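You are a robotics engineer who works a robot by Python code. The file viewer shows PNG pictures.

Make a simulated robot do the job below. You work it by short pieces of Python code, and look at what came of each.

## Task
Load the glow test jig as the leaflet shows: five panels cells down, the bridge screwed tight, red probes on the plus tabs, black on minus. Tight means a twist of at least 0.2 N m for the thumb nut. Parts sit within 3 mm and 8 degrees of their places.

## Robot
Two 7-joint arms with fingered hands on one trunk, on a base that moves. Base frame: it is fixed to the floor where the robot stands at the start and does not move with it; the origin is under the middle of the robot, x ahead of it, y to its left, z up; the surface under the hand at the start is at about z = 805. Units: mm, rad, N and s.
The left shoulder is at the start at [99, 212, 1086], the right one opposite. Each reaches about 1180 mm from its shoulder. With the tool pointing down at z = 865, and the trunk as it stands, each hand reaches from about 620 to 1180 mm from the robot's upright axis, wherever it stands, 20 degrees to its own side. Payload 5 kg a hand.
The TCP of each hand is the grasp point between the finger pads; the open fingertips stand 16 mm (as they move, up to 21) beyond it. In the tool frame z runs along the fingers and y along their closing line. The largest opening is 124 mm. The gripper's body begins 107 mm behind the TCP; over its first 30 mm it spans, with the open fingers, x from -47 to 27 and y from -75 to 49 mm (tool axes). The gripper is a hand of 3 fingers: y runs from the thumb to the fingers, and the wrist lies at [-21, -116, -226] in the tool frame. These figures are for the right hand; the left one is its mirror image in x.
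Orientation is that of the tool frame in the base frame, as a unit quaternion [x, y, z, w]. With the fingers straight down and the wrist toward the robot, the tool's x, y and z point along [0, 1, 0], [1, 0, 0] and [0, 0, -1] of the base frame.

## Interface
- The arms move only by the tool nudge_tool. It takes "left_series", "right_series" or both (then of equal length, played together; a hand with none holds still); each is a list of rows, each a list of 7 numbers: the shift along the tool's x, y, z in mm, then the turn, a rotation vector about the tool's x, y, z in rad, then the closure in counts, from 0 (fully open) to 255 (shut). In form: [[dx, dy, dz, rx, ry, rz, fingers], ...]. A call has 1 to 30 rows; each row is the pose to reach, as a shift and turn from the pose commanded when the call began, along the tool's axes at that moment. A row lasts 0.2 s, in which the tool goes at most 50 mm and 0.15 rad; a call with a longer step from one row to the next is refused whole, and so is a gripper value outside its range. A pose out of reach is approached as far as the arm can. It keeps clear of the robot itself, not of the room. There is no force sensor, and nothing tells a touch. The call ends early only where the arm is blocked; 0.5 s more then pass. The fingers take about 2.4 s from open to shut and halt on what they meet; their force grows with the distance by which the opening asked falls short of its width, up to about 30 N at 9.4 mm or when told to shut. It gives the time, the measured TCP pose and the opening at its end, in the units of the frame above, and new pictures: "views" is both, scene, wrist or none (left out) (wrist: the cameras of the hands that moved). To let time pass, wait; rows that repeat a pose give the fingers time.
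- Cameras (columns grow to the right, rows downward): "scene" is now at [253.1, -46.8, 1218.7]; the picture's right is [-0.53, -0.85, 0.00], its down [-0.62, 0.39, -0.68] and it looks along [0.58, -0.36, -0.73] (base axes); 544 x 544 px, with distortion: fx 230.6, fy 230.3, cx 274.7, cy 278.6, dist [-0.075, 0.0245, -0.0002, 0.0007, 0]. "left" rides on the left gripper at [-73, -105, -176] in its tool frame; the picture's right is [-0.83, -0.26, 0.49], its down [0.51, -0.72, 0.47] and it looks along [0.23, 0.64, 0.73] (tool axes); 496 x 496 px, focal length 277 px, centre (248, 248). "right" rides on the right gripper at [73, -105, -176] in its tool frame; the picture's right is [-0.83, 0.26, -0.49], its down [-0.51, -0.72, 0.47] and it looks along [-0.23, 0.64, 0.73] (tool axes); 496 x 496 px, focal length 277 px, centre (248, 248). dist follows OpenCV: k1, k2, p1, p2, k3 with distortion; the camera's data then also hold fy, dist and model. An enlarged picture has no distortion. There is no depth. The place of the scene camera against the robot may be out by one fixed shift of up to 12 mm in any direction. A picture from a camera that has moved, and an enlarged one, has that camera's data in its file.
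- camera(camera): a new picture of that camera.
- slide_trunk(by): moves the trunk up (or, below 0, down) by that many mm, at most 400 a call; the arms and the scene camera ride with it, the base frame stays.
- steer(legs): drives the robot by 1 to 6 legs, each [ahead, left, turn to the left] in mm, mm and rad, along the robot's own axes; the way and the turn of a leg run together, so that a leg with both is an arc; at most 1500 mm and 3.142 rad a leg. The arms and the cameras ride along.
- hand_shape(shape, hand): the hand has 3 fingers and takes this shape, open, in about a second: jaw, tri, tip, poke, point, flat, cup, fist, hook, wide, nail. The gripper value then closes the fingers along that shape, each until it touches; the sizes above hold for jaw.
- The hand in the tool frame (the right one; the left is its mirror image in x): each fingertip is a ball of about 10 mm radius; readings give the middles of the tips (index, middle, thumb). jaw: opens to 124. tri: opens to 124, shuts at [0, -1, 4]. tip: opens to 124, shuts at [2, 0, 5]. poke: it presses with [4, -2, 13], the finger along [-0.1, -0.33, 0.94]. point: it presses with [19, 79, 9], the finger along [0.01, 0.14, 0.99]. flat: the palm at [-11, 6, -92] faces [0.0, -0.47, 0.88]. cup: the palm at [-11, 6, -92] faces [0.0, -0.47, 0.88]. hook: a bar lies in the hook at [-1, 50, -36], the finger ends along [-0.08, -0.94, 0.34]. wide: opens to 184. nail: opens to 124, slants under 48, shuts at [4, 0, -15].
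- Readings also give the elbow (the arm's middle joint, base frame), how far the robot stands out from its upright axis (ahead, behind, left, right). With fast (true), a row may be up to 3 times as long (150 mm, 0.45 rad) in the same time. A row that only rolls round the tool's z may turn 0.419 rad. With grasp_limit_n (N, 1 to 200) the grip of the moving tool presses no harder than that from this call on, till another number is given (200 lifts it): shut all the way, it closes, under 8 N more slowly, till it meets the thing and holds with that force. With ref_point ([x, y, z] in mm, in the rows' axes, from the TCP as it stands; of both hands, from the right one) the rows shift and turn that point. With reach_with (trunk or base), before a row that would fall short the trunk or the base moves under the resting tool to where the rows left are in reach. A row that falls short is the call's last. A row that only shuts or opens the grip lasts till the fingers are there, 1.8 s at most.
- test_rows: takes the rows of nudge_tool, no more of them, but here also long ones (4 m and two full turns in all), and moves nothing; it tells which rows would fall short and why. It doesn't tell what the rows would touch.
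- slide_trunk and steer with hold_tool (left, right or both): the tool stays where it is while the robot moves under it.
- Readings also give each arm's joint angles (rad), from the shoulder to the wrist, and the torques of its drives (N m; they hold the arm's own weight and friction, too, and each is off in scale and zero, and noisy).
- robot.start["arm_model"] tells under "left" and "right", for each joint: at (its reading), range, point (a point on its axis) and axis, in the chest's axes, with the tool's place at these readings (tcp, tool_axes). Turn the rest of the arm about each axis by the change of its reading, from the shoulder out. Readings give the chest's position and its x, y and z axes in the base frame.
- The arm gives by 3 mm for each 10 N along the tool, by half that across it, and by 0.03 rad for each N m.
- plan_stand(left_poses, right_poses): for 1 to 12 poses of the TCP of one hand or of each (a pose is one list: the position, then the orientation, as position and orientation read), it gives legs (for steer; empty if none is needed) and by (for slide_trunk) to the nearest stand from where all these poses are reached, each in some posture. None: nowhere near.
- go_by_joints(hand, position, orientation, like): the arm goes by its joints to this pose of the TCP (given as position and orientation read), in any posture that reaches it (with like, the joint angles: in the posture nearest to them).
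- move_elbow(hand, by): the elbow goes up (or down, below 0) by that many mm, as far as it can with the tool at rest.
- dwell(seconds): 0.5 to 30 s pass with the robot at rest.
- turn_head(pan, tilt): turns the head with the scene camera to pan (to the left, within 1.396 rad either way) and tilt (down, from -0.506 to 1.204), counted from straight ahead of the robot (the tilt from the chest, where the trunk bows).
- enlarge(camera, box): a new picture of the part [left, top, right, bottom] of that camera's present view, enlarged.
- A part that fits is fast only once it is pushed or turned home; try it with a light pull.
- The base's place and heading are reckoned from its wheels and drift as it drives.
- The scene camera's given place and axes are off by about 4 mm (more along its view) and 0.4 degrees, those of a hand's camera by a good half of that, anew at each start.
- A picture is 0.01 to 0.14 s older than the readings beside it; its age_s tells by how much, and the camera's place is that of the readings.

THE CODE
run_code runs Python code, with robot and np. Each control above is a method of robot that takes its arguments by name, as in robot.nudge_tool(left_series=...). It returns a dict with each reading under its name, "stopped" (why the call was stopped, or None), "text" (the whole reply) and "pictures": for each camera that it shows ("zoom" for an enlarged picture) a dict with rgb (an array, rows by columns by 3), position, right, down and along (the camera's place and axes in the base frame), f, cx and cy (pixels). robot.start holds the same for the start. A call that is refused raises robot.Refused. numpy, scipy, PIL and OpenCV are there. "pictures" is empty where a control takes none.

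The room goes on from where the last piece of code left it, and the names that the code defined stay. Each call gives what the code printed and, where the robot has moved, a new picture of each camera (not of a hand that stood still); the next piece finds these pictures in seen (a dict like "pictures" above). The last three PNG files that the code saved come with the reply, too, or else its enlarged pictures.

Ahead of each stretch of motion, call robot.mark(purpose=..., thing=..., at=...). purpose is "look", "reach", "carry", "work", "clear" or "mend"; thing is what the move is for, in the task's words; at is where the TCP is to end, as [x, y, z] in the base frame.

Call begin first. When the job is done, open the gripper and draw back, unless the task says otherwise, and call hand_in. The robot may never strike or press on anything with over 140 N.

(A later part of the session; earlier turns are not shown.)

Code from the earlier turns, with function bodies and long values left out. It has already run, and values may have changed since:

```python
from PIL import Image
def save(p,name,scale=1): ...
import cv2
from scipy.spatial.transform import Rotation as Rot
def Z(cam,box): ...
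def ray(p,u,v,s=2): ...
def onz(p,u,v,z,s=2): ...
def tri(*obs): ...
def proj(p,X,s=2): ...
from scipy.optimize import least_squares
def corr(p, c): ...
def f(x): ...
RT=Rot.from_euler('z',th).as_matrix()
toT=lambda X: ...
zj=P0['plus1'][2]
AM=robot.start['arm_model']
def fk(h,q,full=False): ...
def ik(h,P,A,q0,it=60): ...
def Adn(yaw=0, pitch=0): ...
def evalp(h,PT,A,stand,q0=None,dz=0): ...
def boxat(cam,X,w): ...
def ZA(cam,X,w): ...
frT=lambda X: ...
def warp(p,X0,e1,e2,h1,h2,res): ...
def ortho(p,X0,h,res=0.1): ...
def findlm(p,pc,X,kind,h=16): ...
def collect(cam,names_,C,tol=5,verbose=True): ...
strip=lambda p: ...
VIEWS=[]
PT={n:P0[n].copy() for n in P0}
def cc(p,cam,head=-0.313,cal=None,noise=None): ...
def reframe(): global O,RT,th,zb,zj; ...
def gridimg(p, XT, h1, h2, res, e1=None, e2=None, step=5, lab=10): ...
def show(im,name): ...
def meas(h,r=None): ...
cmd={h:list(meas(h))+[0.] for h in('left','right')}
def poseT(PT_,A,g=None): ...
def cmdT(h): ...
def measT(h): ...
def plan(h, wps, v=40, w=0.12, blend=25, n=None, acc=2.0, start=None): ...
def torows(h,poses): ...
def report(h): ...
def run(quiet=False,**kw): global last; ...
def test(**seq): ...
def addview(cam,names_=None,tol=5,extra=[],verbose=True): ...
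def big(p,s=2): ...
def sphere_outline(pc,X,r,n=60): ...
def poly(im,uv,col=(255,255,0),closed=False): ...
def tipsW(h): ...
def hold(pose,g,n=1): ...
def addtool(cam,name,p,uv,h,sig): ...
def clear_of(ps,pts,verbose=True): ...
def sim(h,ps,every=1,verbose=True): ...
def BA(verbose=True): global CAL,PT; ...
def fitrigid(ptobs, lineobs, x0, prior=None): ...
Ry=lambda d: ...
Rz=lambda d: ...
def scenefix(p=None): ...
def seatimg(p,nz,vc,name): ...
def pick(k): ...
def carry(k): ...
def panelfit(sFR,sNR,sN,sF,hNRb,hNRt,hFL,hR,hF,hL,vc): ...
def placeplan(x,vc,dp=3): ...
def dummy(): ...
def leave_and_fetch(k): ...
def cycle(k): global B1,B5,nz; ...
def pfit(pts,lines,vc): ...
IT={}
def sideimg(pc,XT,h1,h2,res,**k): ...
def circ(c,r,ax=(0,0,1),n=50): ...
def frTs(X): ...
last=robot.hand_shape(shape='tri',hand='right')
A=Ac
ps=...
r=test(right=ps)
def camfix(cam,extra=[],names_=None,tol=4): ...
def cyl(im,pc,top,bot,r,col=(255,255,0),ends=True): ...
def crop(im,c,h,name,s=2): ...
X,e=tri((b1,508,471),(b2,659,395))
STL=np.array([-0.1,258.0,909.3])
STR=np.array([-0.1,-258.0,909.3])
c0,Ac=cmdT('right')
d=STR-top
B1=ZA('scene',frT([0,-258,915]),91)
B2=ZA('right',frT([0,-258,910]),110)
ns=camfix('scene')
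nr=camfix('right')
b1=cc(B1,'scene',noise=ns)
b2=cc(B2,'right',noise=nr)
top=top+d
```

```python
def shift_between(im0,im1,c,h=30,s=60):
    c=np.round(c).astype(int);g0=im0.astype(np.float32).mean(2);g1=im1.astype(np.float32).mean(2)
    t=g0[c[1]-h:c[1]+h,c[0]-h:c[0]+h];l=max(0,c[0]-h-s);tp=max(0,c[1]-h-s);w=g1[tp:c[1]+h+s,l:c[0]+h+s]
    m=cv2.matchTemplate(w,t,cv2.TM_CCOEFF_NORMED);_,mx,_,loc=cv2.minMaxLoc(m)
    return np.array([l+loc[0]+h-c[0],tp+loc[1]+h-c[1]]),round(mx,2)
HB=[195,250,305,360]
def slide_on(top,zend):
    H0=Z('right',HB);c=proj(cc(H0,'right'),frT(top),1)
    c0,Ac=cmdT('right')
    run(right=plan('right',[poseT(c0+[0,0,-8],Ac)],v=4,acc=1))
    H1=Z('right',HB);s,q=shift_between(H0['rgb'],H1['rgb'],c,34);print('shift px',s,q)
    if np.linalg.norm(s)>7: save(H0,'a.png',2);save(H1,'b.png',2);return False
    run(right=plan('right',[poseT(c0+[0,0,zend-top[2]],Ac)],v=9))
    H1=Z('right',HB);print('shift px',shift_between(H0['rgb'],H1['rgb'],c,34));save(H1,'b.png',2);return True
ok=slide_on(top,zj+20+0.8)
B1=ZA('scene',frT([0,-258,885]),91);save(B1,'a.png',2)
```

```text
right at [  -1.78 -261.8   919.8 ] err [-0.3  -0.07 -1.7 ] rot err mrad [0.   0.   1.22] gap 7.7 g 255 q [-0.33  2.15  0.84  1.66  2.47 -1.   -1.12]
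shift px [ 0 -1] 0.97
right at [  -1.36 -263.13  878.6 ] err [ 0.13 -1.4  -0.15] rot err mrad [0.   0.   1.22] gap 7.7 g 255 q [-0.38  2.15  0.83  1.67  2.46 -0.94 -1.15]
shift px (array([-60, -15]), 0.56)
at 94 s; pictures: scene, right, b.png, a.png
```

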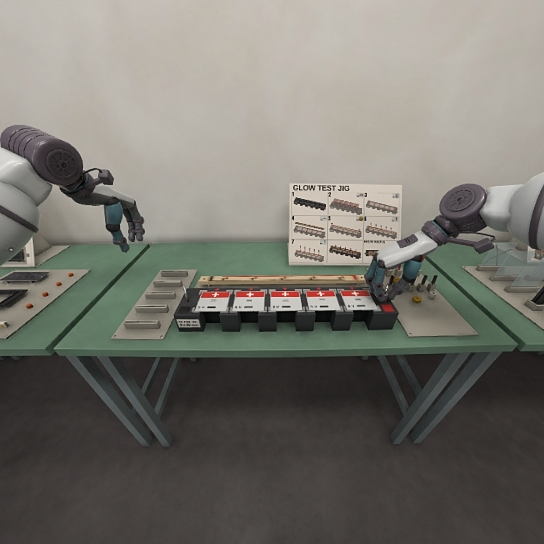

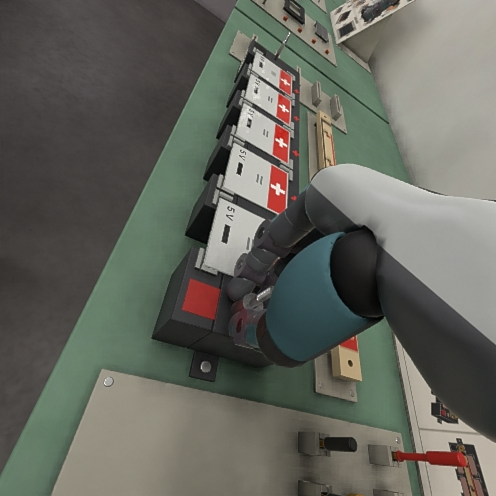

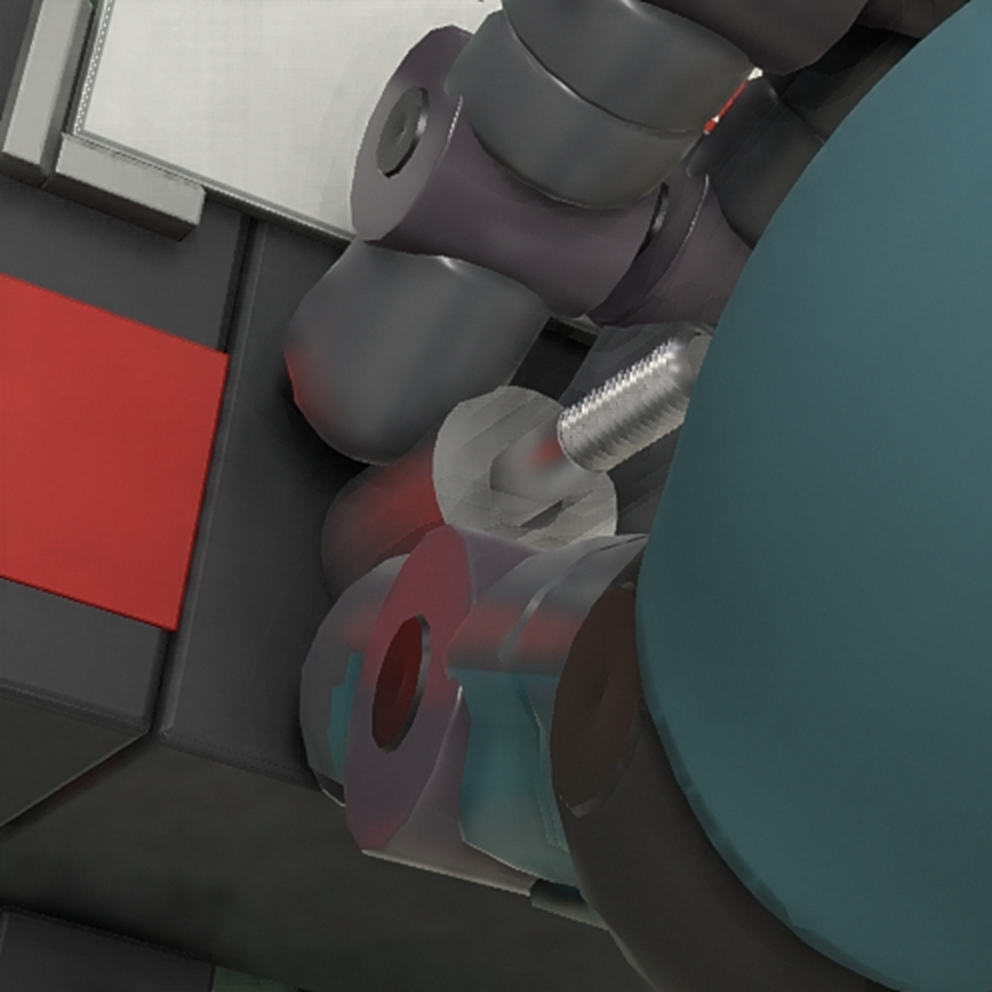

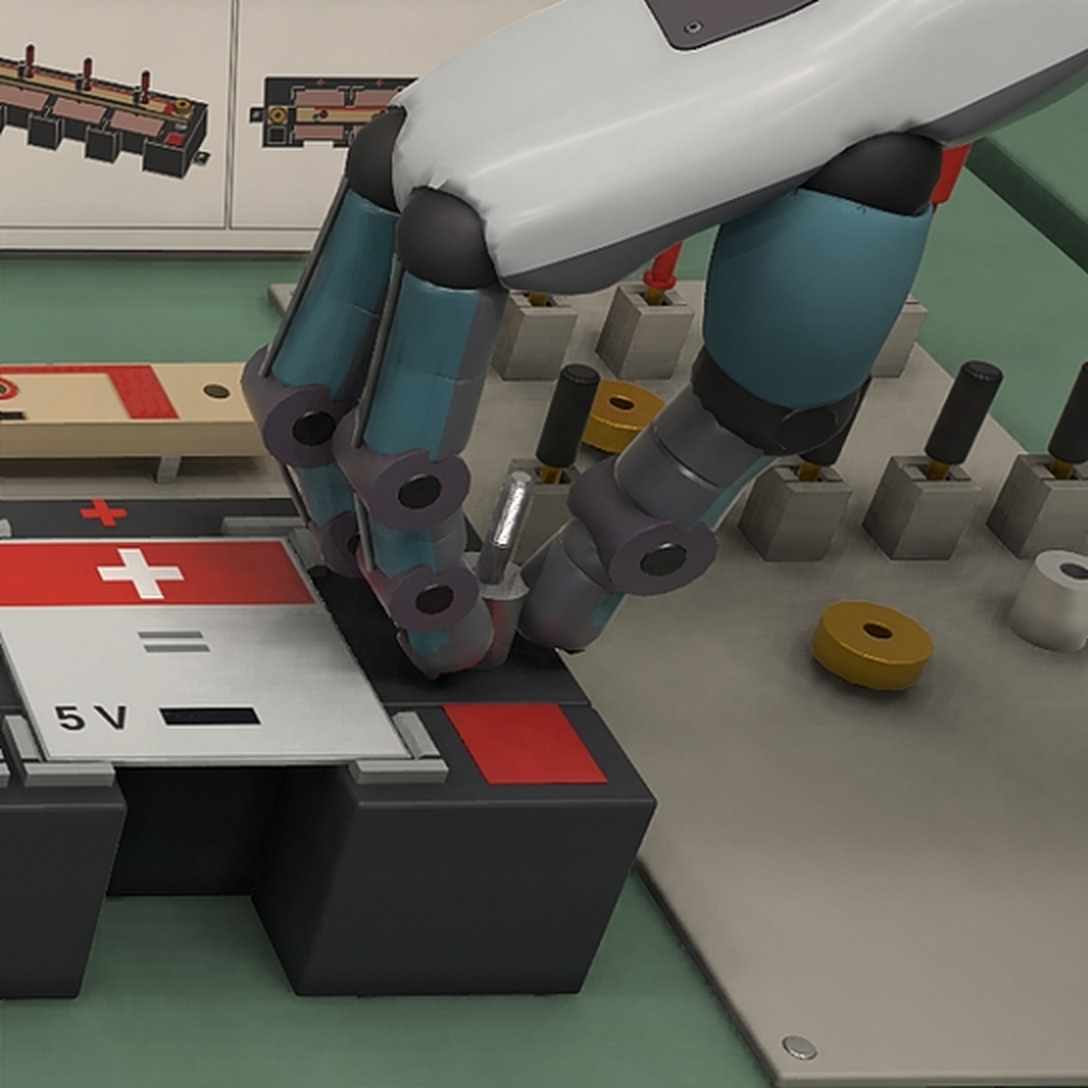

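```python
def chest(): return np.array(last['chest position']),np.array(last['chest axes']).T
def ikT(h,PT_,A,q0,it=60):
    cp,cA=chest();q,e,m,pts=ik(h,cA.T@(frT(PT_)-cp),cA.T@RT@A,q0,it);return q,e,m,toT(cA@pts[3]+cp)
def fkT(h,q):
    cp,cA=chest();P,A,pts,_=fk(h,q,True);return toT(cA@P+cp),RT.T@cA@A,toT(cA@pts[3]+cp),toT(cA@pts[5]+cp)
seed=[2.0,1.0,-1.2,1.4,2.0,-1.3,-1.0]
for nm,P,yaw in [('spB',(70,-456,824),80),('spB',(70,-456,824),60),('nutB',(158,-379,820),90),('d5',(197,-472,880),60),('d5',(197,-472,880),90),('d5',(197,-472,880),0),('stR',(0,-258,900),80),('stL',(0,258,900),70),('stL',(0,258,900),20),('stL',(0,258,900),120),('br',(154,-200,824),0)]:
    q,e,m,el=ikT('right',P,Adn(yaw),seed);print(nm,yaw,q,round(e,1),round(m,2),el.round())
qa=ikT('right',(0,-258,950),Adn(80),last['right_joint angles'],8)[0]
qb=ikT('right',(60,-456,950),Adn(80),seed)[0];print(qa,qb)
for s in np.linspace(0,1,11):
    P,A,el,wr=fkT('right',qa+(qb-qa)*s);print(P.round(),A[:,2],el.round(),wr.round())
```

```text
spB 80 [ 1.89  1.02 -1.12  1.13  1.97 -1.51 -1.33] 0.0 0.5 [-371. -566. 1016.]
spB 60 [ 1.81  1.1  -1.06  1.29  1.88 -1.29 -0.97] 0.0 0.72 [-410. -589. 1010.]
nutB 90 [ 2.01  0.71 -1.19  0.76  1.93 -1.62 -1.52] 0.0 0.39 [-262. -464. 1025.]
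d5 60 [ 2.06  0.75 -1.07  0.64  1.78 -1.48 -1.19] 0.0 0.52 [-269. -478. 1051.]
d5 90 [ 2.16  0.59 -1.12  0.33  1.79 -1.83 -1.74] 37.3 0.18 [-226. -417. 1085.]
d5 0 [ 2.    0.99 -1.2   1.25  1.25 -1.1   0.25] 0.0 0.9 [-353. -556. 1041.]
stR 80 [ 1.93  1.05 -1.11  1.67  1.93 -1.36 -0.83] 0.0 0.65 [-382. -576. 1029.]
stL 70 [ 2.07  0.26 -1.32  1.58  1.4  -1.15  0.08] 0.0 0.66 [-171. -264. 1033.]
stL 20 [ 2.19  0.2  -1.48  1.72  0.98 -1.4   1.18] 0.0 0.6 [-164. -238. 1085.]
stL 120 [ 2.09  0.11 -1.29  1.22  1.91 -1.43 -1.  ] 0.0 0.51 [-163. -195. 1040.]
br 0 [ 1.97  0.83 -1.32  1.64  0.95 -1.21  0.85] 0.0 0.8 [-300. -506. 1015.]
[-0.29  2.16  0.85  1.65  2.48 -1.03 -1.1 ] [ 2.09  1.04 -1.17  1.15  2.01 -1.63 -1.22]
[  -0. -258.  950.] [-0. -0. -1.] [-397. -559. 1240.] [   1. -376. 1176.]
[  -9. -387.  991.] [ 0.05 -0.06 -1.  ] [-468. -591. 1252.] [ -38. -490. 1222.]
[ -40. -497. 1012.] [ 0.08 -0.08 -0.99] [-533. -617. 1238.] [ -90. -593. 1242.]
[ -77. -579. 1007.] [ 0.09 -0.05 -0.99] [-581. -636. 1203.] [-141. -676. 1233.]
[-105. -629.  979.] [ 0.09  0.   -1.  ] [-608. -649. 1155.] [-176. -736. 1199.]
[-114. -647.  940.] [ 0.08  0.07 -0.99] [-610. -653. 1102.] [-185. -767. 1153.]
[-100. -635.  903.] [ 0.07  0.13 -0.99] [-587. -651. 1055.] [-164. -771. 1108.]
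[ -68. -601.  879.] [ 0.04  0.17 -0.98] [-543. -641. 1023.] [-117. -749. 1081.]
[ -25. -554.  878.] [ 0.01  0.17 -0.99] [-486. -623. 1013.] [ -56. -704. 1081.]
[  20. -502.  901.] [-0.    0.11 -0.99] [-425. -600. 1029.] [   8. -644. 1113.]
[  60. -456.  950.] [-0. -0. -1.] [-369. -571. 1070.] [  61. -574. 1176.]
at 94 s; pictures: none, as the robot has not moved
```

```python
def devi(P1,P2,y1=80,y2=70,show_=False):
    qa=ikT('right',P1,Adn(y1),last['right_joint angles'],9)[0];qb,e,m,_=ikT('right',P2,Adn(y2),seed)
    Ps=np.array([fkT('right',qa+(qb-qa)*s)[0] for s in np.linspace(0,1,21)]);P1=np.array(P1,float);P2=np.array(P2,float)
    t=np.clip((Ps-P1)@(P2-P1)/((P2-P1)@(P2-P1)),0,1);d=np.linalg.norm(Ps-P1-np.outer(t,P2-P1),axis=1).max()
    print(P1,P2,'dev',d.round(),'sink',(min(P1[2],P2[2])-Ps[:,2].min()).round(),'len',np.linalg.norm(np.diff(Ps,axis=0),axis=1).sum().round(),'far',Ps[:,0].min().round(),Ps[:,1].min().round(),'m',round(m,2),qb);return qb
for P1,P2 in [((-40,-400,1000),(20,-480,990)),((-100,-450,1000),(0,-500,980)),((-80,-420,970),(-20,-520,970)),((-120,-420,970),(-40,-500,970)),((-120,-420,970),(60,-470,960)),((-60,-500,970),(60,-470,960)),((-150,-450,960),(60,-470,950))]:
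    devi(P1,P2)
```

```text
[ -40. -400. 1000.] [  20. -480.  990.] dev 209.0 sink 62.0 len 512.0 far -131.0 -624.0 m 0.42 [ 2.08  1.16 -1.1   1.29  1.99 -1.59 -1.02]
[-100. -450. 1000.] [   0. -500.  980.] dev 148.0 sink 50.0 len 357.0 far -140.0 -592.0 m 0.42 [ 2.05  1.21 -1.09  1.32  2.01 -1.59 -1.05]
[ -80. -420.  970.] [ -20. -520.  970.] dev 137.0 sink 43.0 len 355.0 far -134.0 -595.0 m 0.42 [ 2.02  1.26 -1.07  1.34  2.03 -1.58 -1.08]
[-120. -420.  970.] [ -40. -500.  970.] dev 102.0 sink 34.0 len 257.0 far -141.0 -546.0 m 0.46 [ 1.98  1.3  -1.05  1.45  2.04 -1.55 -1.03]
[-120. -420.  970.] [  60. -470.  960.] dev 156.0 sink 73.0 len 419.0 far -133.0 -573.0 m 0.45 [ 2.07  1.08 -1.11  1.2   1.96 -1.56 -1.07]
[ -60. -500.  970.] [  60. -470.  960.] dev 186.0 sink 88.0 len 531.0 far -140.0 -660.0 m 0.45 [ 2.07  1.08 -1.11  1.2   1.96 -1.56 -1.07]
[-150. -450.  960.] [  60. -470.  950.] dev 119.0 sink 71.0 len 370.0 far -151.0 -555.0 m 0.46 [ 2.05  1.08 -1.11  1.2   1.96 -1.55 -1.07]
at 94 s; pictures: none, as the robot has not moved
```

```python
c0,Ac=cmdT('right')
robot.mark(purpose='clear',thing='first spacer',at=list(frT([c0[0],c0[1],945])))
st=[cmd['right'][0],cmd['right'][1],200]
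ps=hold(cmd['right'],200,1)+plan('right',[poseT([c0[0],c0[1],950],Ac,195)+(22,),poseT([-120,-430,975],Adn(78),185)],start=st)
ok=run(right=ps)
qb=ikT('right',(-20,-490,960),Adn(72),seed)[0];print(qb)
robot.mark(purpose='reach',thing='second spacer',at=list(frT([70,-456,824])))
tgtP,tgtA=frT([-20,-490,960]),RT@Adn(72)
try:
    last=robot.go_by_joints(hand='right',position=[float(a) for a in tgtP],orientation=[float(a) for a in Rot.from_matrix(tgtA).as_quat()],like=[float(a) for a in qb])
    cmd['right']=[tgtP,tgtA,185];print(last['stopped']);report('right');print(toT(last['right_elbow']),last['chest position'])
except robot.Refused as e: print('refused',e)
```

```text
right at [-121.26 -429.73  975.2 ] err [-1.26  0.27  0.2 ] rot err mrad [ 4.09 -1.8   7.51] gap 34.4 g 185 q [-0.04  1.75  0.79  1.75  2.31 -1.35 -1.11]
[ 2.    1.25 -1.07  1.4   2.03 -1.56 -1.06]
None
right at [ -20.22 -489.56  961.3 ] err [-0.22  0.44  1.3 ] rot err mrad [-4.    0.01  1.49] gap 34.4 g 185 q [ 0.    2.07  0.41  1.41  2.67 -1.2  -1.41]
[-473.21 -591.83 1255.1 ] [-27.4, -97.1, 1094.1]
at 105 s; pictures: scene, right
```

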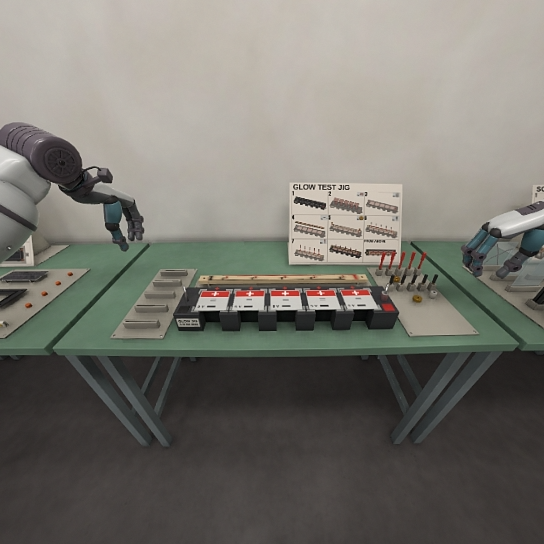

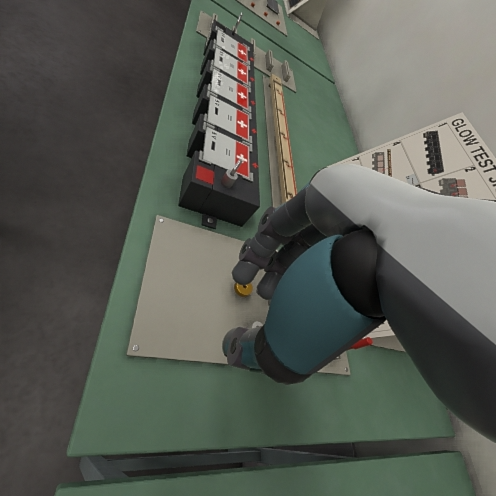

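```python
print(last['text'][:300])
def pathinfo(qa,qb):
    Ps=np.array([fkT('right',qa+(qb-qa)*s)[0] for s in np.linspace(0,1,21)]);P1=Ps[0];P2=Ps[-1]
    t=np.clip((Ps-P1)@(P2-P1)/((P2-P1)@(P2-P1)+1e-9),0,1);d=np.linalg.norm(Ps-P1-np.outer(t,P2-P1),axis=1).max()
    return d.round(),(min(P1[2],P2[2])-Ps[:,2].min()).round(),np.linalg.norm(np.diff(Ps,axis=0),axis=1).sum().round(),Ps.min(0).round()
print('tried',pathinfo(np.array([-0.04,1.75,0.79,1.75,2.31,-1.35,-1.11]),qb))
def ik0(h,PT_,A,q0,fix=None,it=60):
    cp,cA=chest();P=cA.T@(frT(PT_)-cp);A=cA.T@RT@A;q=np.array(q0,float);rg=np.array(AM[h]['range'])
    for k in range(it):
        p,a,pts,axs=fk(h,q,True);e=np.r_[(P-p)/300,Rot.from_matrix(A@a.T).as_rotvec()];J=np.vstack([np.cross(axs,p-pts).T/300,axs.T])
        if fix is not None: J[:,fix]=0
        dq=J.T@np.linalg.solve(J@J.T+1e-4*np.eye(6),e);dq*=min(1,0.3/(np.abs(dq).max()+1e-9));q=np.clip(q+dq,rg[:,0],rg[:,1])
    return q,np.linalg.norm(e)*300,np.minimum(q-rg[:,0],rg[:,1]-q).min()
qn=np.array(last['right_joint angles'])
for P2,y in [((-20,-490,960),72),((-100,-520,960),72),((-150,-560,960),72),((-150,-560,930),60),((-180,-500,930),60),((-150,-640,930),60),((-100,-640,930),72)]:
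    for q1 in (0.6,1.0,1.4,1.8,2.2):
        q,e,m=ik0('right',P2,Adn(y),[q1,1.3,0.8-q1,1.4,2.1,-1.5,-1.1],fix=0)
        if e<1 and q[1]<1.55: print(P2,y,q,round(m,2),pathinfo(qn,q))
```

```text
time: 105.0
left_position: [820.0, 46.1, 984.3]
left_orientation: [0.808, 0.589, 0.002, 0.0]
left_finger_gap: 43.8
left_shape: jaw
left_fingertips: [[-8.6, 31.6, 5.1], [15.3, 30.6, 4.4], [0.6, -32.9, 2.3]]
left_joint angles: [1.833, 0.965, -0.757, 1.658, 1.051, -1.515, 0.48]
left_joint torques: [34.
tried (np.float64(112.0), np.float64(37.0), np.float64(281.0), array([-140., -550.,  918.]))
(-20, -490, 960) 72 [ 1.8   1.2  -0.77  1.41  1.93 -1.64 -1.02] 0.36 (np.float64(195.0), np.float64(46.0), np.float64(437.0), array([-141., -643.,  914.]))
(-20, -490, 960) 72 [ 2.2   1.27 -1.34  1.41  2.11 -1.5  -1.09] 0.51 (np.float64(210.0), np.float64(61.0), np.float64(480.0), array([-150., -655.,  899.]))
(-100, -520, 960) 72 [ 1.4   1.3  -0.34  1.56  1.95 -1.7  -1.  ] 0.31 (np.float64(97.0), np.float64(12.0), np.float64(294.0), array([-150., -605.,  948.]))
(-100, -520, 960) 72 [ 1.8   1.42 -0.89  1.56  2.09 -1.56 -1.07] 0.45 (np.float64(117.0), np.float64(18.0), np.float64(339.0), array([-158., -622.,  942.]))
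(-100, -520, 960) 72 [ 2.2   1.45 -1.35  1.56  2.15 -1.5  -1.1 ] 0.5 (np.float64(137.0), np.float64(30.0), np.float64(393.0), array([-171., -640.,  930.]))
(-150, -560, 960) 72 [ 1.4   1.54 -0.52  1.59  2.15 -1.57 -1.15] 0.44 (np.float64(53.0), np.float64(1.0), np.float64(252.0), array([-165., -606.,  959.]))
(-150, -560, 960) 72 [ 1.8   1.55 -0.94  1.59  2.17 -1.55 -1.16] 0.46 (np.float64(73.0), np.float64(5.0), np.float64(307.0), array([-178., -626.,  955.]))
(-150, -560, 930) 60 [ 0.6   1.41  0.36  1.67  1.97 -1.53 -0.93] 0.48 (np.float64(28.0), np.float64(0.0), np.float64(169.0), array([-150., -566.,  930.]))
(-180, -500, 930) 60 [ 0.6   1.27  0.47  1.86  1.86 -1.61 -0.76] 0.4 (np.float64(30.0), np.float64(0.0), np.float64(182.0), array([-180., -523.,  930.]))
(-150, -640, 930) 60 [ 0.6   1.48  0.31  1.46  2.04 -1.56 -1.12] 0.45 (np.float64(33.0), np.float64(0.0), np.float64(218.0), array([-150., -640.,  930.]))
(-100, -640, 930) 72 [ 1.4   1.26 -0.27  1.26  1.85 -1.84 -1.26] 0.16 (np.float64(80.0), np.float64(4.0), np.float64(354.0), array([-158., -687.,  926.]))
(-100, -640, 930) 72 [ 1.8   1.4  -0.91  1.26  2.07 -1.68 -1.33] 0.33 (np.float64(91.0), np.float64(11.0), np.float64(388.0), array([-168., -696.,  919.]))
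(-100, -640, 930) 72 [ 2.2   1.43 -1.4   1.26  2.16 -1.61 -1.36] 0.39 (np.float64(107.0), np.float64(26.0), np.float64(438.0), array([-183., -707.,  904.]))
at 105 s; pictures: none, as the robot has not moved
```

```python
def simmin(h,ps,q=None,every=2):
    q=np.array(last[h+'_joint angles']) if q is None else q;prev=None
    for i,(P,A,g) in enumerate(ps):
        for s in ([1] if prev is None else [0.25,0.5,0.75,1]):
            Pi=P if prev is None else prev[0]+(P-prev[0])*s
            Ai=A if prev is None else Rot.from_rotvec(Rot.from_matrix(A@prev[1].T).as_rotvec()*s).as_matrix()@prev[1]
            q,e,m=ik0(h,toT(Pi),RT.T@Ai,q,it=6)
        prev=(P,A)
        if i%every==0 or i==len(ps)-1: print(toT(P).round(),q,round(e,1),round(m,2),fkT(h,q)[2].round())
    return q
ps=plan('right',[poseT([-170,-500,900],Adn(60),185)],v=30);q=simmin('right',ps,every=1)
for dz in (0,1):
    if dz:
        for k in range(30):
            p,a,pts,axs=fk('right',q,True);J=np.vstack([np.cross(axs,p-pts).T/300,axs.T]);n=np.linalg.svd(J)[2][-1]
            if fkT('right',q+0.02*n)[2][2]>fkT('right',q)[2][2]: n=-n
            q=ik0('right',[-170,-500,900],Adn(60),q+0.03*n,it=3)[0]
            if fkT('right',q)[2][2]<900: break
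        print('lowered',q,fkT('right',q)[2])
    simmin('right',plan('right',[poseT([70,-456,880],Adn(70),185)],v=30,start=ps[-1]),q.copy(),every=3)
```

```text
[ -26. -490.  957.] [ 0.02  2.05  0.39  1.43  2.65 -1.19 -1.39] 0.0 0.21 [-480. -595. 1255.]
[ -44. -492.  950.] [ 0.09  2.01  0.35  1.49  2.61 -1.17 -1.35] 0.0 0.25 [-500. -605. 1248.]
[ -69. -493.  940.] [ 0.19  1.94  0.28  1.57  2.54 -1.14 -1.28] 0.0 0.32 [-530. -619. 1234.]
[ -95. -495.  930.] [ 0.32  1.87  0.19  1.65  2.46 -1.12 -1.21] 0.0 0.41 [-561. -632. 1213.]
[-121. -497.  920.] [ 0.51  1.79  0.05  1.72  2.35 -1.13 -1.12] 0.0 0.51 [-593. -643. 1182.]
[-146. -498.  910.] [ 0.82  1.77 -0.24  1.79  2.31 -1.11 -1.08] 0.0 0.55 [-622. -648. 1172.]
[-164. -500.  903.] [ 0.91  1.83 -0.4   1.83  2.36 -1.04 -1.11] 0.0 0.5 [-639. -643. 1196.]
[-170. -500.  900.] [ 0.94  1.85 -0.44  1.85  2.38 -1.02 -1.12] 0.0 0.48 [-645. -641. 1203.]
[-163. -499.  899.] [ 0.91  1.83 -0.4   1.84  2.36 -1.04 -1.11] 0.0 0.5 [-638. -643. 1195.]
[ -91. -485.  893.] [ 0.25  1.83  0.24  1.68  2.39 -1.05 -1.15] 0.0 0.48 [-559. -637. 1190.]
[  -9. -471.  887.] [-0.11  2.03  0.45  1.48  2.61 -1.03 -1.34] 0.0 0.25 [-463. -598. 1228.]
[  63. -457.  881.] [-0.33  2.19  0.57  1.25  2.75 -1.09 -1.45] 0.0 0.11 [-383. -556. 1226.]
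[  70. -456.  880.] [-0.34  2.2   0.58  1.22  2.76 -1.1  -1.46] 0.0 0.1 [-376. -552. 1224.]
lowered [ 1.59  1.69 -0.92  1.85  2.16 -1.19 -0.97] [-650.13 -654.96 1115.64]
[-163. -499.  899.] [ 1.59  1.67 -0.91  1.84  2.15 -1.2  -0.96] 0.0 0.68 [-643. -655. 1111.]
[ -91. -485.  893.] [ 1.63  1.46 -0.87  1.68  2.04 -1.31 -0.94] 0.0 0.69 [-560. -649. 1058.]
[  -9. -471.  887.] [ 1.73  1.24 -0.87  1.48  1.93 -1.44 -0.98] 0.0 0.57 [-467. -620. 1019.]
[  63. -457.  881.] [ 1.82  1.05 -0.9   1.25  1.85 -1.52 -1.07] 0.0 0.49 [-388. -578. 1006.]
[  70. -456.  880.] [ 1.83  1.03 -0.9   1.22  1.85 -1.53 -1.08] 0.0 0.48 [-381. -574. 1005.]
at 105 s; pictures: none, as the robot has not moved
```

```python
robot.mark(purpose='mend',thing='arm posture for the left stud',at=list(frT([-190,-500,900])))
ps=plan('right',[poseT([-190,-500,900],Adn(60),185)],v=35);r=test(right=ps)
run(right=ps);el=toT(last['right_elbow']);print(el)
```

```text
every row is in reach
right fingertips at the last pose, as now bent (base frame): [[264.0, -720.0, 895.0], [281.0, -738.0, 895.0], [232.0, -767.0, 896.0]]
right at [-190.39 -497.52  900.2 ] err [-0.39  2.48  0.2 ] rot err mrad [ 3.54 -4.41 -5.02] gap 34.4 g 185 q [ 0.4   1.27  0.58  1.89  1.87 -1.53 -0.8 ]
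[-639.26 -639.19  959.9 ]
at 107 s; pictures: scene, right
```

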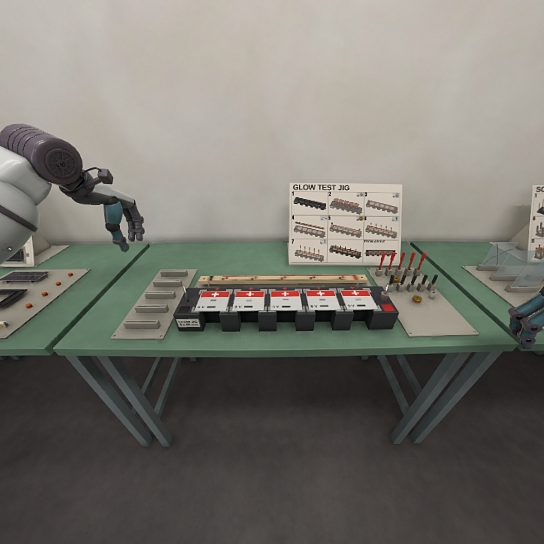

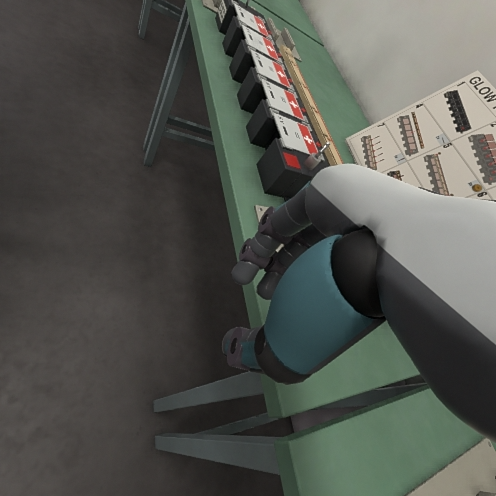

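```python
spB=IT['spB']
def testlong(h,wps):
    r=robot.test_rows(**{h+'_series':torows(h,[(w[0],w[1],cmd[h][2]) for w in wps])});print(r['text'].split('\n')[0][:400])
for yaw in (70,40):
  for z in (880,):
    testlong('right',[poseT([spB[0],spB[1],z],Adn(yaw)),poseT([spB[0],spB[1],824],Adn(yaw)),poseT([spB[0],spB[1],950],Adn(yaw)),poseT([0,258,950],Adn(60))])
simmin('right',plan('right',[poseT([70,-456,880],Adn(70),185)],v=30),every=2)
```

```text
every row is in reach
every row is in reach
[-183. -499.  899.] [ 0.42  1.3   0.54  1.87  1.88 -1.51 -0.81] 0.0 0.5 [-636. -643.  971.]
[-132. -490.  896.] [ 0.5   1.57  0.21  1.77  2.1  -1.24 -0.95] 0.0 0.74 [-606. -655. 1089.]
[ -74. -480.  891.] [ 0.13  1.87  0.32  1.64  2.44 -1.04 -1.19] 0.0 0.43 [-538. -631. 1203.]
[ -17. -471.  887.] [-0.1   2.02  0.45  1.49  2.59 -1.03 -1.32] 0.0 0.27 [-470. -603. 1227.]
[  41. -461.  882.] [-0.28  2.14  0.55  1.32  2.7  -1.07 -1.42] 0.0 0.16 [-407. -570. 1228.]
[  70. -456.  880.] [-0.36  2.2   0.6   1.22  2.75 -1.1  -1.46] 0.0 0.11 [-376. -552. 1224.]
at 107 s; pictures: scene
```

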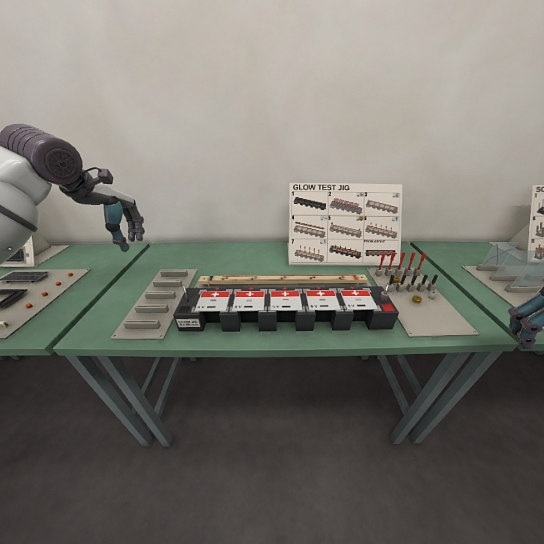

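```python
A=Adn(97);tg=spB-A@[0,2.5,0]
ps=plan('right',[poseT([tg[0]-25,tg[1],900],Adn(92),187),poseT([tg[0],tg[1],868],A,187)+(20,)],v=35);print(len(ps))
r=robot.test_rows(right_series=torows('right',ps+[poseT([tg[0],tg[1],824],A,187),poseT([tg[0],tg[1],950],A,187),poseT([0,258,950],Adn(70),187)]));print(r['text'][:300])
if 'every row' in r['text']:
    robot.mark(purpose='reach',thing='second spacer',at=list(frT([tg[0],tg[1],824])))
    run(right=ps);print(toT(last['right_elbow']))
    B1=ZA('scene',frT([70,-456,850]),91);B2=ZA('right',frT([70,-456,840]),140);save(B1,'a.png',2);save(B2,'b.png',2)
```

```text
11
right hand would fall short: row 14 (row 14: joint 2 at its end (1 is at the shoulder); short by 179.0 mm and 0.105 rad; another posture of the arm reaches the last pose; with reach_with the robot looks for a place from which the rows are in reach)
right fingertips at the last pose, as now bent (bas
at 107 s; pictures: scene
```

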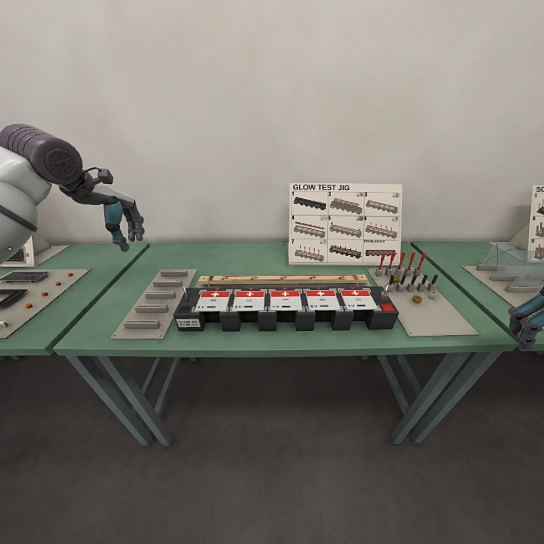

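```python
def tryp(wps):
    ps=plan('right',wps+[poseT([tg[0],tg[1],868],A,187)+(20,)],v=35)
    r=robot.test_rows(right_series=torows('right',ps+[poseT([tg[0],tg[1],824],A,187),poseT([tg[0],tg[1],950],A,187),poseT([0,258,950],Adn(70),187)]));print(len(ps),r['text'].split('\n')[0][:110]);return ps
for y1 in (60,45,30):
    for z1 in (890,860):
        print(y1,z1,end=' ');tryp([poseT([-60,-480,z1],Adn(y1),187),poseT([tg[0]-20,tg[1],885],Adn(75),187)])
```

```text
60 890 13 right hand would fall short: row 16 (row 16: joint 2 at its end (1 is at the shoulder); short by 178.0 mm and 
60 860 13 right hand would fall short: row 16 (row 16: joint 2 at its end (1 is at the shoulder); short by 178.0 mm and 
45 890 14 right hand would fall short: row 17 (row 17: joint 2 at its end (1 is at the shoulder); short by 178.0 mm and 
45 860 14 right hand would fall short: row 17 (row 17: joint 2 at its end (1 is at the shoulder); short by 178.0 mm and 
30 890 17 every row is in reach
30 860 17 every row is in reach
at 107 s; pictures: scene
```

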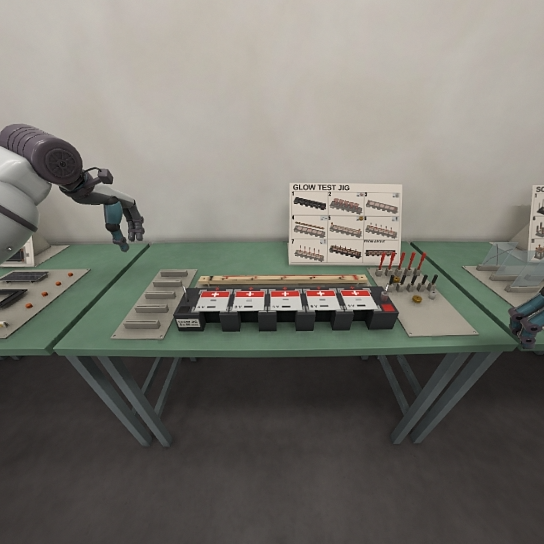

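```python
last=robot.move_elbow(hand='right',by=-90);report('right');print(toT(last['right_elbow']))
ps=plan('right',[poseT([-40,-475,890],Adn(62),187),poseT([tg[0]-15,tg[1],885],Adn(88),187),poseT([tg[0],tg[1],868],A,187)+(20,)],v=35)
r=robot.test_rows(right_series=torows('right',ps+[poseT([tg[0],tg[1],824],A,187),poseT([tg[0],tg[1],950],A,187),poseT([0,258,950],Adn(70),187)]));print(r['text'][:300])
if 'every row' in r['text']:
    robot.mark(purpose='reach',thing='second spacer',at=list(frT([tg[0],tg[1],824])))
    run(right=ps);print(toT(last['right_elbow']))
    B1=ZA('scene',frT([70,-456,850]),91);B2=ZA('right',frT([70,-456,840]),140);save(B1,'a.png',2);save(B2,'b.png',2)
```

```text
right at [-190.71 -497.83  900.4 ] err [-0.71  2.17  0.4 ] rot err mrad [ 3.98 -0.43 -0.56] gap 34.4 g 185 q [ 0.69  1.09  0.49  1.89  1.73 -1.76 -0.74]
[-599.5  -605.48  876.6 ]
every row is in reach
right fingertips at the last pose, as now bent (base frame): [[669.0, -53.0, 945.0], [689.0, -69.0, 945.0], [646.0, -105.0, 946.0]]
right at [  69.27 -456.84  867.4 ] err [-1.43  2.05 -0.6 ] rot err mrad [-2.81  3.48 -2.95] gap 34.4 g 187 q [ 1.82  0.85 -0.74  0.99  1.72 -1.9  -1.52]
[-320.96 -518.83  982.1 ]
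at 111 s; pictures: scene, right, a.png, b.png
```

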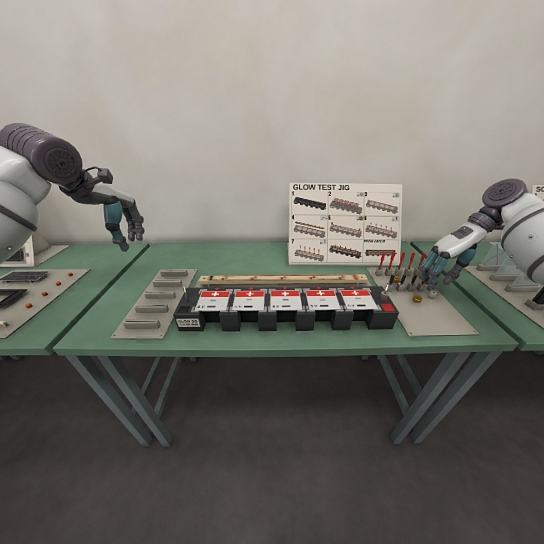

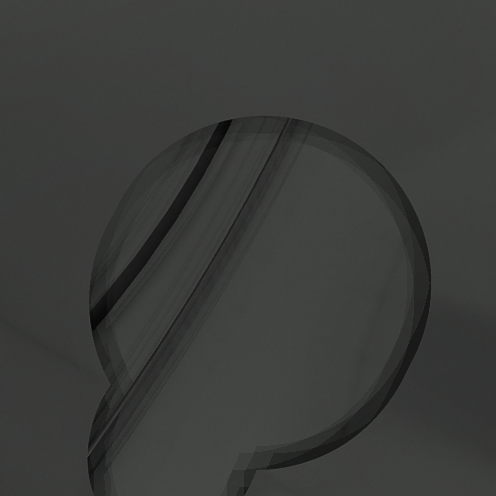

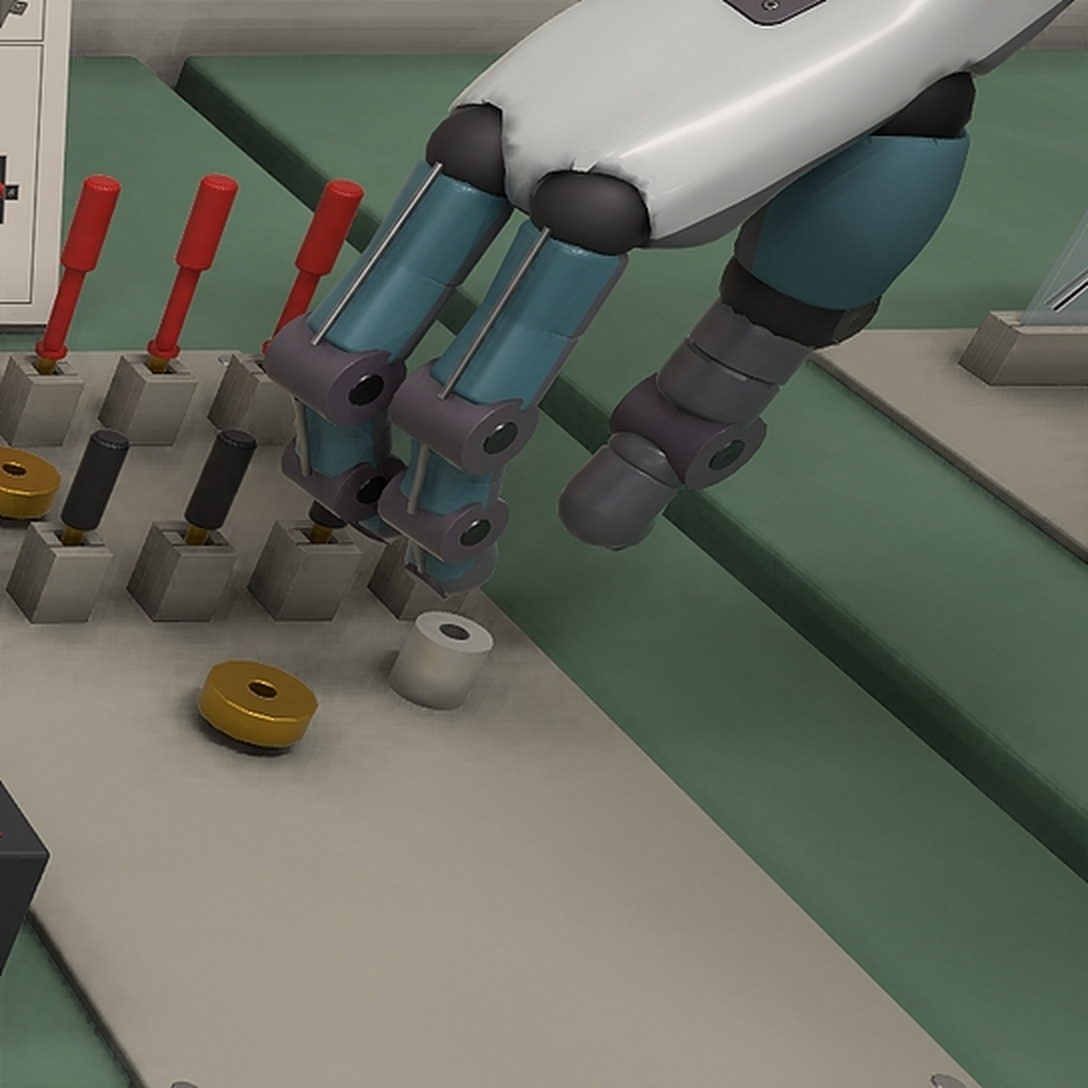

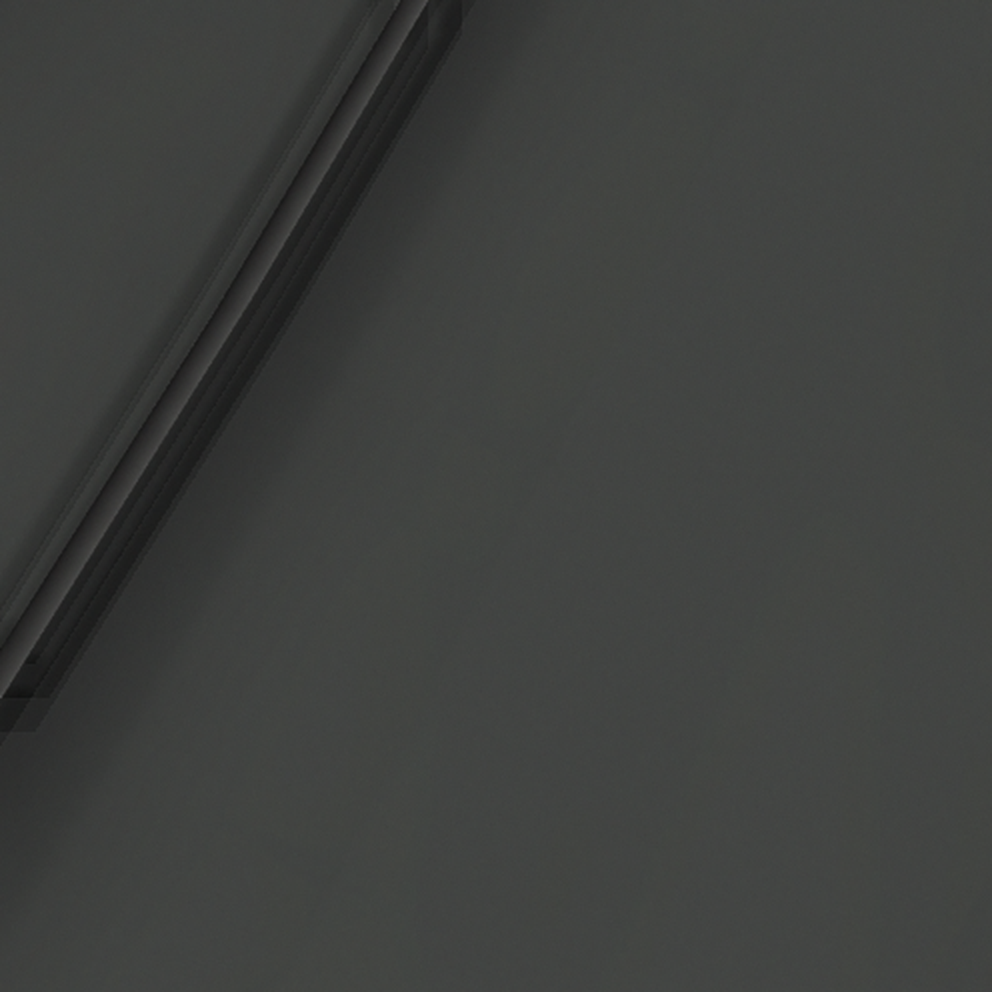

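```python
print(last['right_joint torques'],last['left_joint torques'])
ns=camfix('scene');b1=cc(B1,'scene',noise=ns);print(toT(onz(b1,454,632,824.1)),spB)
def camgap(h,q):
    P,A,pts,axs=fk(h,q,True);c=P+A@[73 if h=='right' else -73,-105,-176];d=c-pts[5];ax=axs[4]*np.sign(axs[4]@(pts[4]-pts[5]));s=d@ax
    return round(s),round(np.linalg.norm(d-s*ax))
print(camgap('right',np.array(last['right_joint angles'])))
for q in ([-0.47,2.2,0.84,1.36,2.58,-1.1,-1.38],[0.69,1.09,0.49,1.89,1.73,-1.76,-0.74],[0.4,1.27,0.58,1.89,1.87,-1.53,-0.8]): print(camgap('right',q))
for yaw in (97,85,70,60):
    q=ik0('right',[70,-456,824],Adn(yaw),last['right_joint angles'])[0];print(yaw,q,camgap('right',q))
```

```text
[44.38, 11.64, 10.73, 6.14, 1.7, -0.58, -0.08] [35.26, 11.8, 17.08, 0.45, -0.57, 1.12, -0.18]
scene 13 lm; nz [-0.06  0.15 -0.13 -0.34 -0.36 -0.09] max res 0.5
[  70.63 -456.39  824.1 ] [  70.4  -456.41  824.01]
(105, 21)
(65, 85)
(87, 63)
(81, 71)
97 [ 1.77  0.85 -0.74  0.99  1.72 -1.85 -1.56] (104, 27)
85 [ 1.71  0.9  -0.7   1.09  1.73 -1.72 -1.36] (103, 31)
70 [ 1.64  0.97 -0.67  1.21  1.71 -1.55 -1.11] (93, 53)
60 [ 1.59  1.01 -0.66  1.3   1.68 -1.44 -0.93] (82, 69)
at 111 s; pictures: 751_zoom.png, 752_zoom.png, 753_zoom.png
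```

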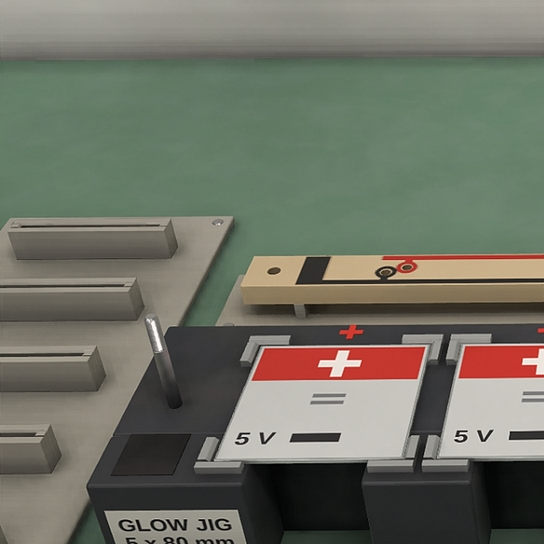

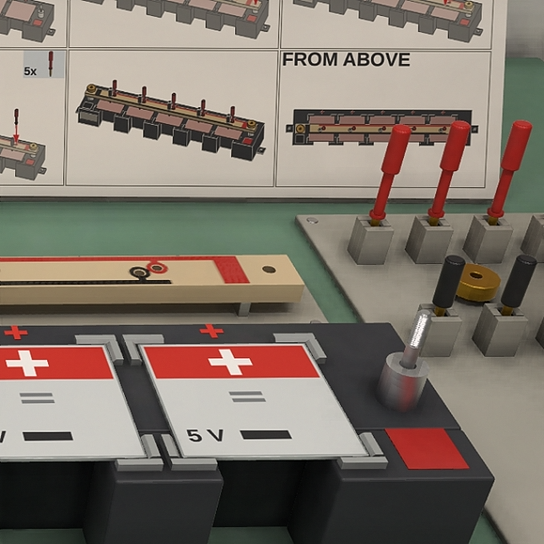

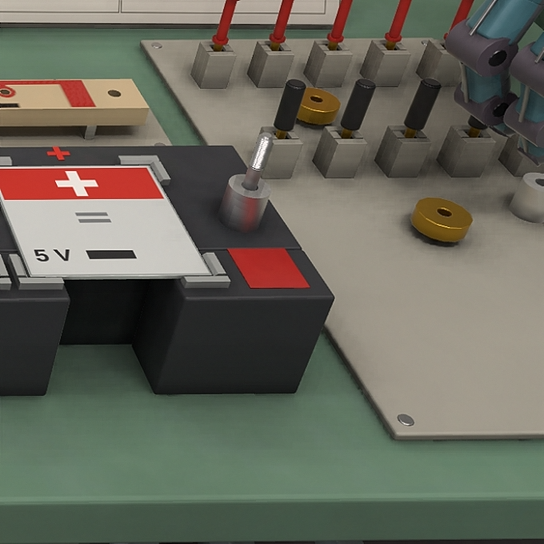

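```python
cmd['right'][0]=cmd['right'][0]+RT@[-0.8,2.1,0]
A=Adn(97);tg=np.array([70.5,-456.4,824])-A@[0,2.2,0]
ps=plan('right',[poseT(tg,A,190)],v=20)
run(right=ps+hold(ps[-1],255,2),grasp_limit_n=12);print(last['right_fingertips'])
c0,Ac=cmdT('right');A=Adn(65)
ps=plan('right',[poseT(c0+[0,0,25],Ac)+(15,),poseT([55,-445,905],Adn(92))+(35,),poseT([35,-330,962],Adn(80)),poseT([0,235,958],A),poseT(STL-A@[0,3.0,0]+[0,0,25],A)+(15,)],v=45)
print(len(ps));r=test(right=ps)
if 'every row' in r['text'] and 5<last['right_finger_gap']<16:
    robot.mark(purpose='carry',thing='second spacer',at=list(frT([0,258,880])))
    run(right=ps);print(last['right_fingertips'],toT(last['right_elbow']))
    B1=ZA('scene',frT([0,258,915]),91);B2=ZA('right',frT([0,258,915]),110);save(B1,'a.png',2);save(B2,'b.png',2)
```

```text
right at [  70.99 -460.28  825.  ] err [ 0.23 -1.7   1.  ] rot err mrad [ 1.53  2.38 -2.95] gap 6.9 g 255 q [ 1.77  0.84 -0.73  0.98  1.71 -1.86 -1.56]
[[12.8, 15.0, 5.0], [-12.3, 10.4, 3.7], [0.2, -13.8, 3.2]]
23
every row is in reach
right fingertips at the last pose, as now bent (base frame): [[662.0, -67.0, 929.0], [678.0, -87.0, 930.0], [652.0, -97.0, 930.0]]
right at [  0.98 252.97 933.9 ] err [ 2.35 -2.31 -0.4 ] rot err mrad [ 1.99 -0.13 -0.93] gap 8.8 g 255 q [ 1.92  0.18 -1.04  1.61  1.19 -1.4   0.13]
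[[12.8, 15.0, 5.0], [-12.3, 10.4, 3.7], [0.2, -12.8, 3.8]] [-178.21 -232.2   967.5 ]
at 120 s; pictures: scene, right, a.png, b.png
```

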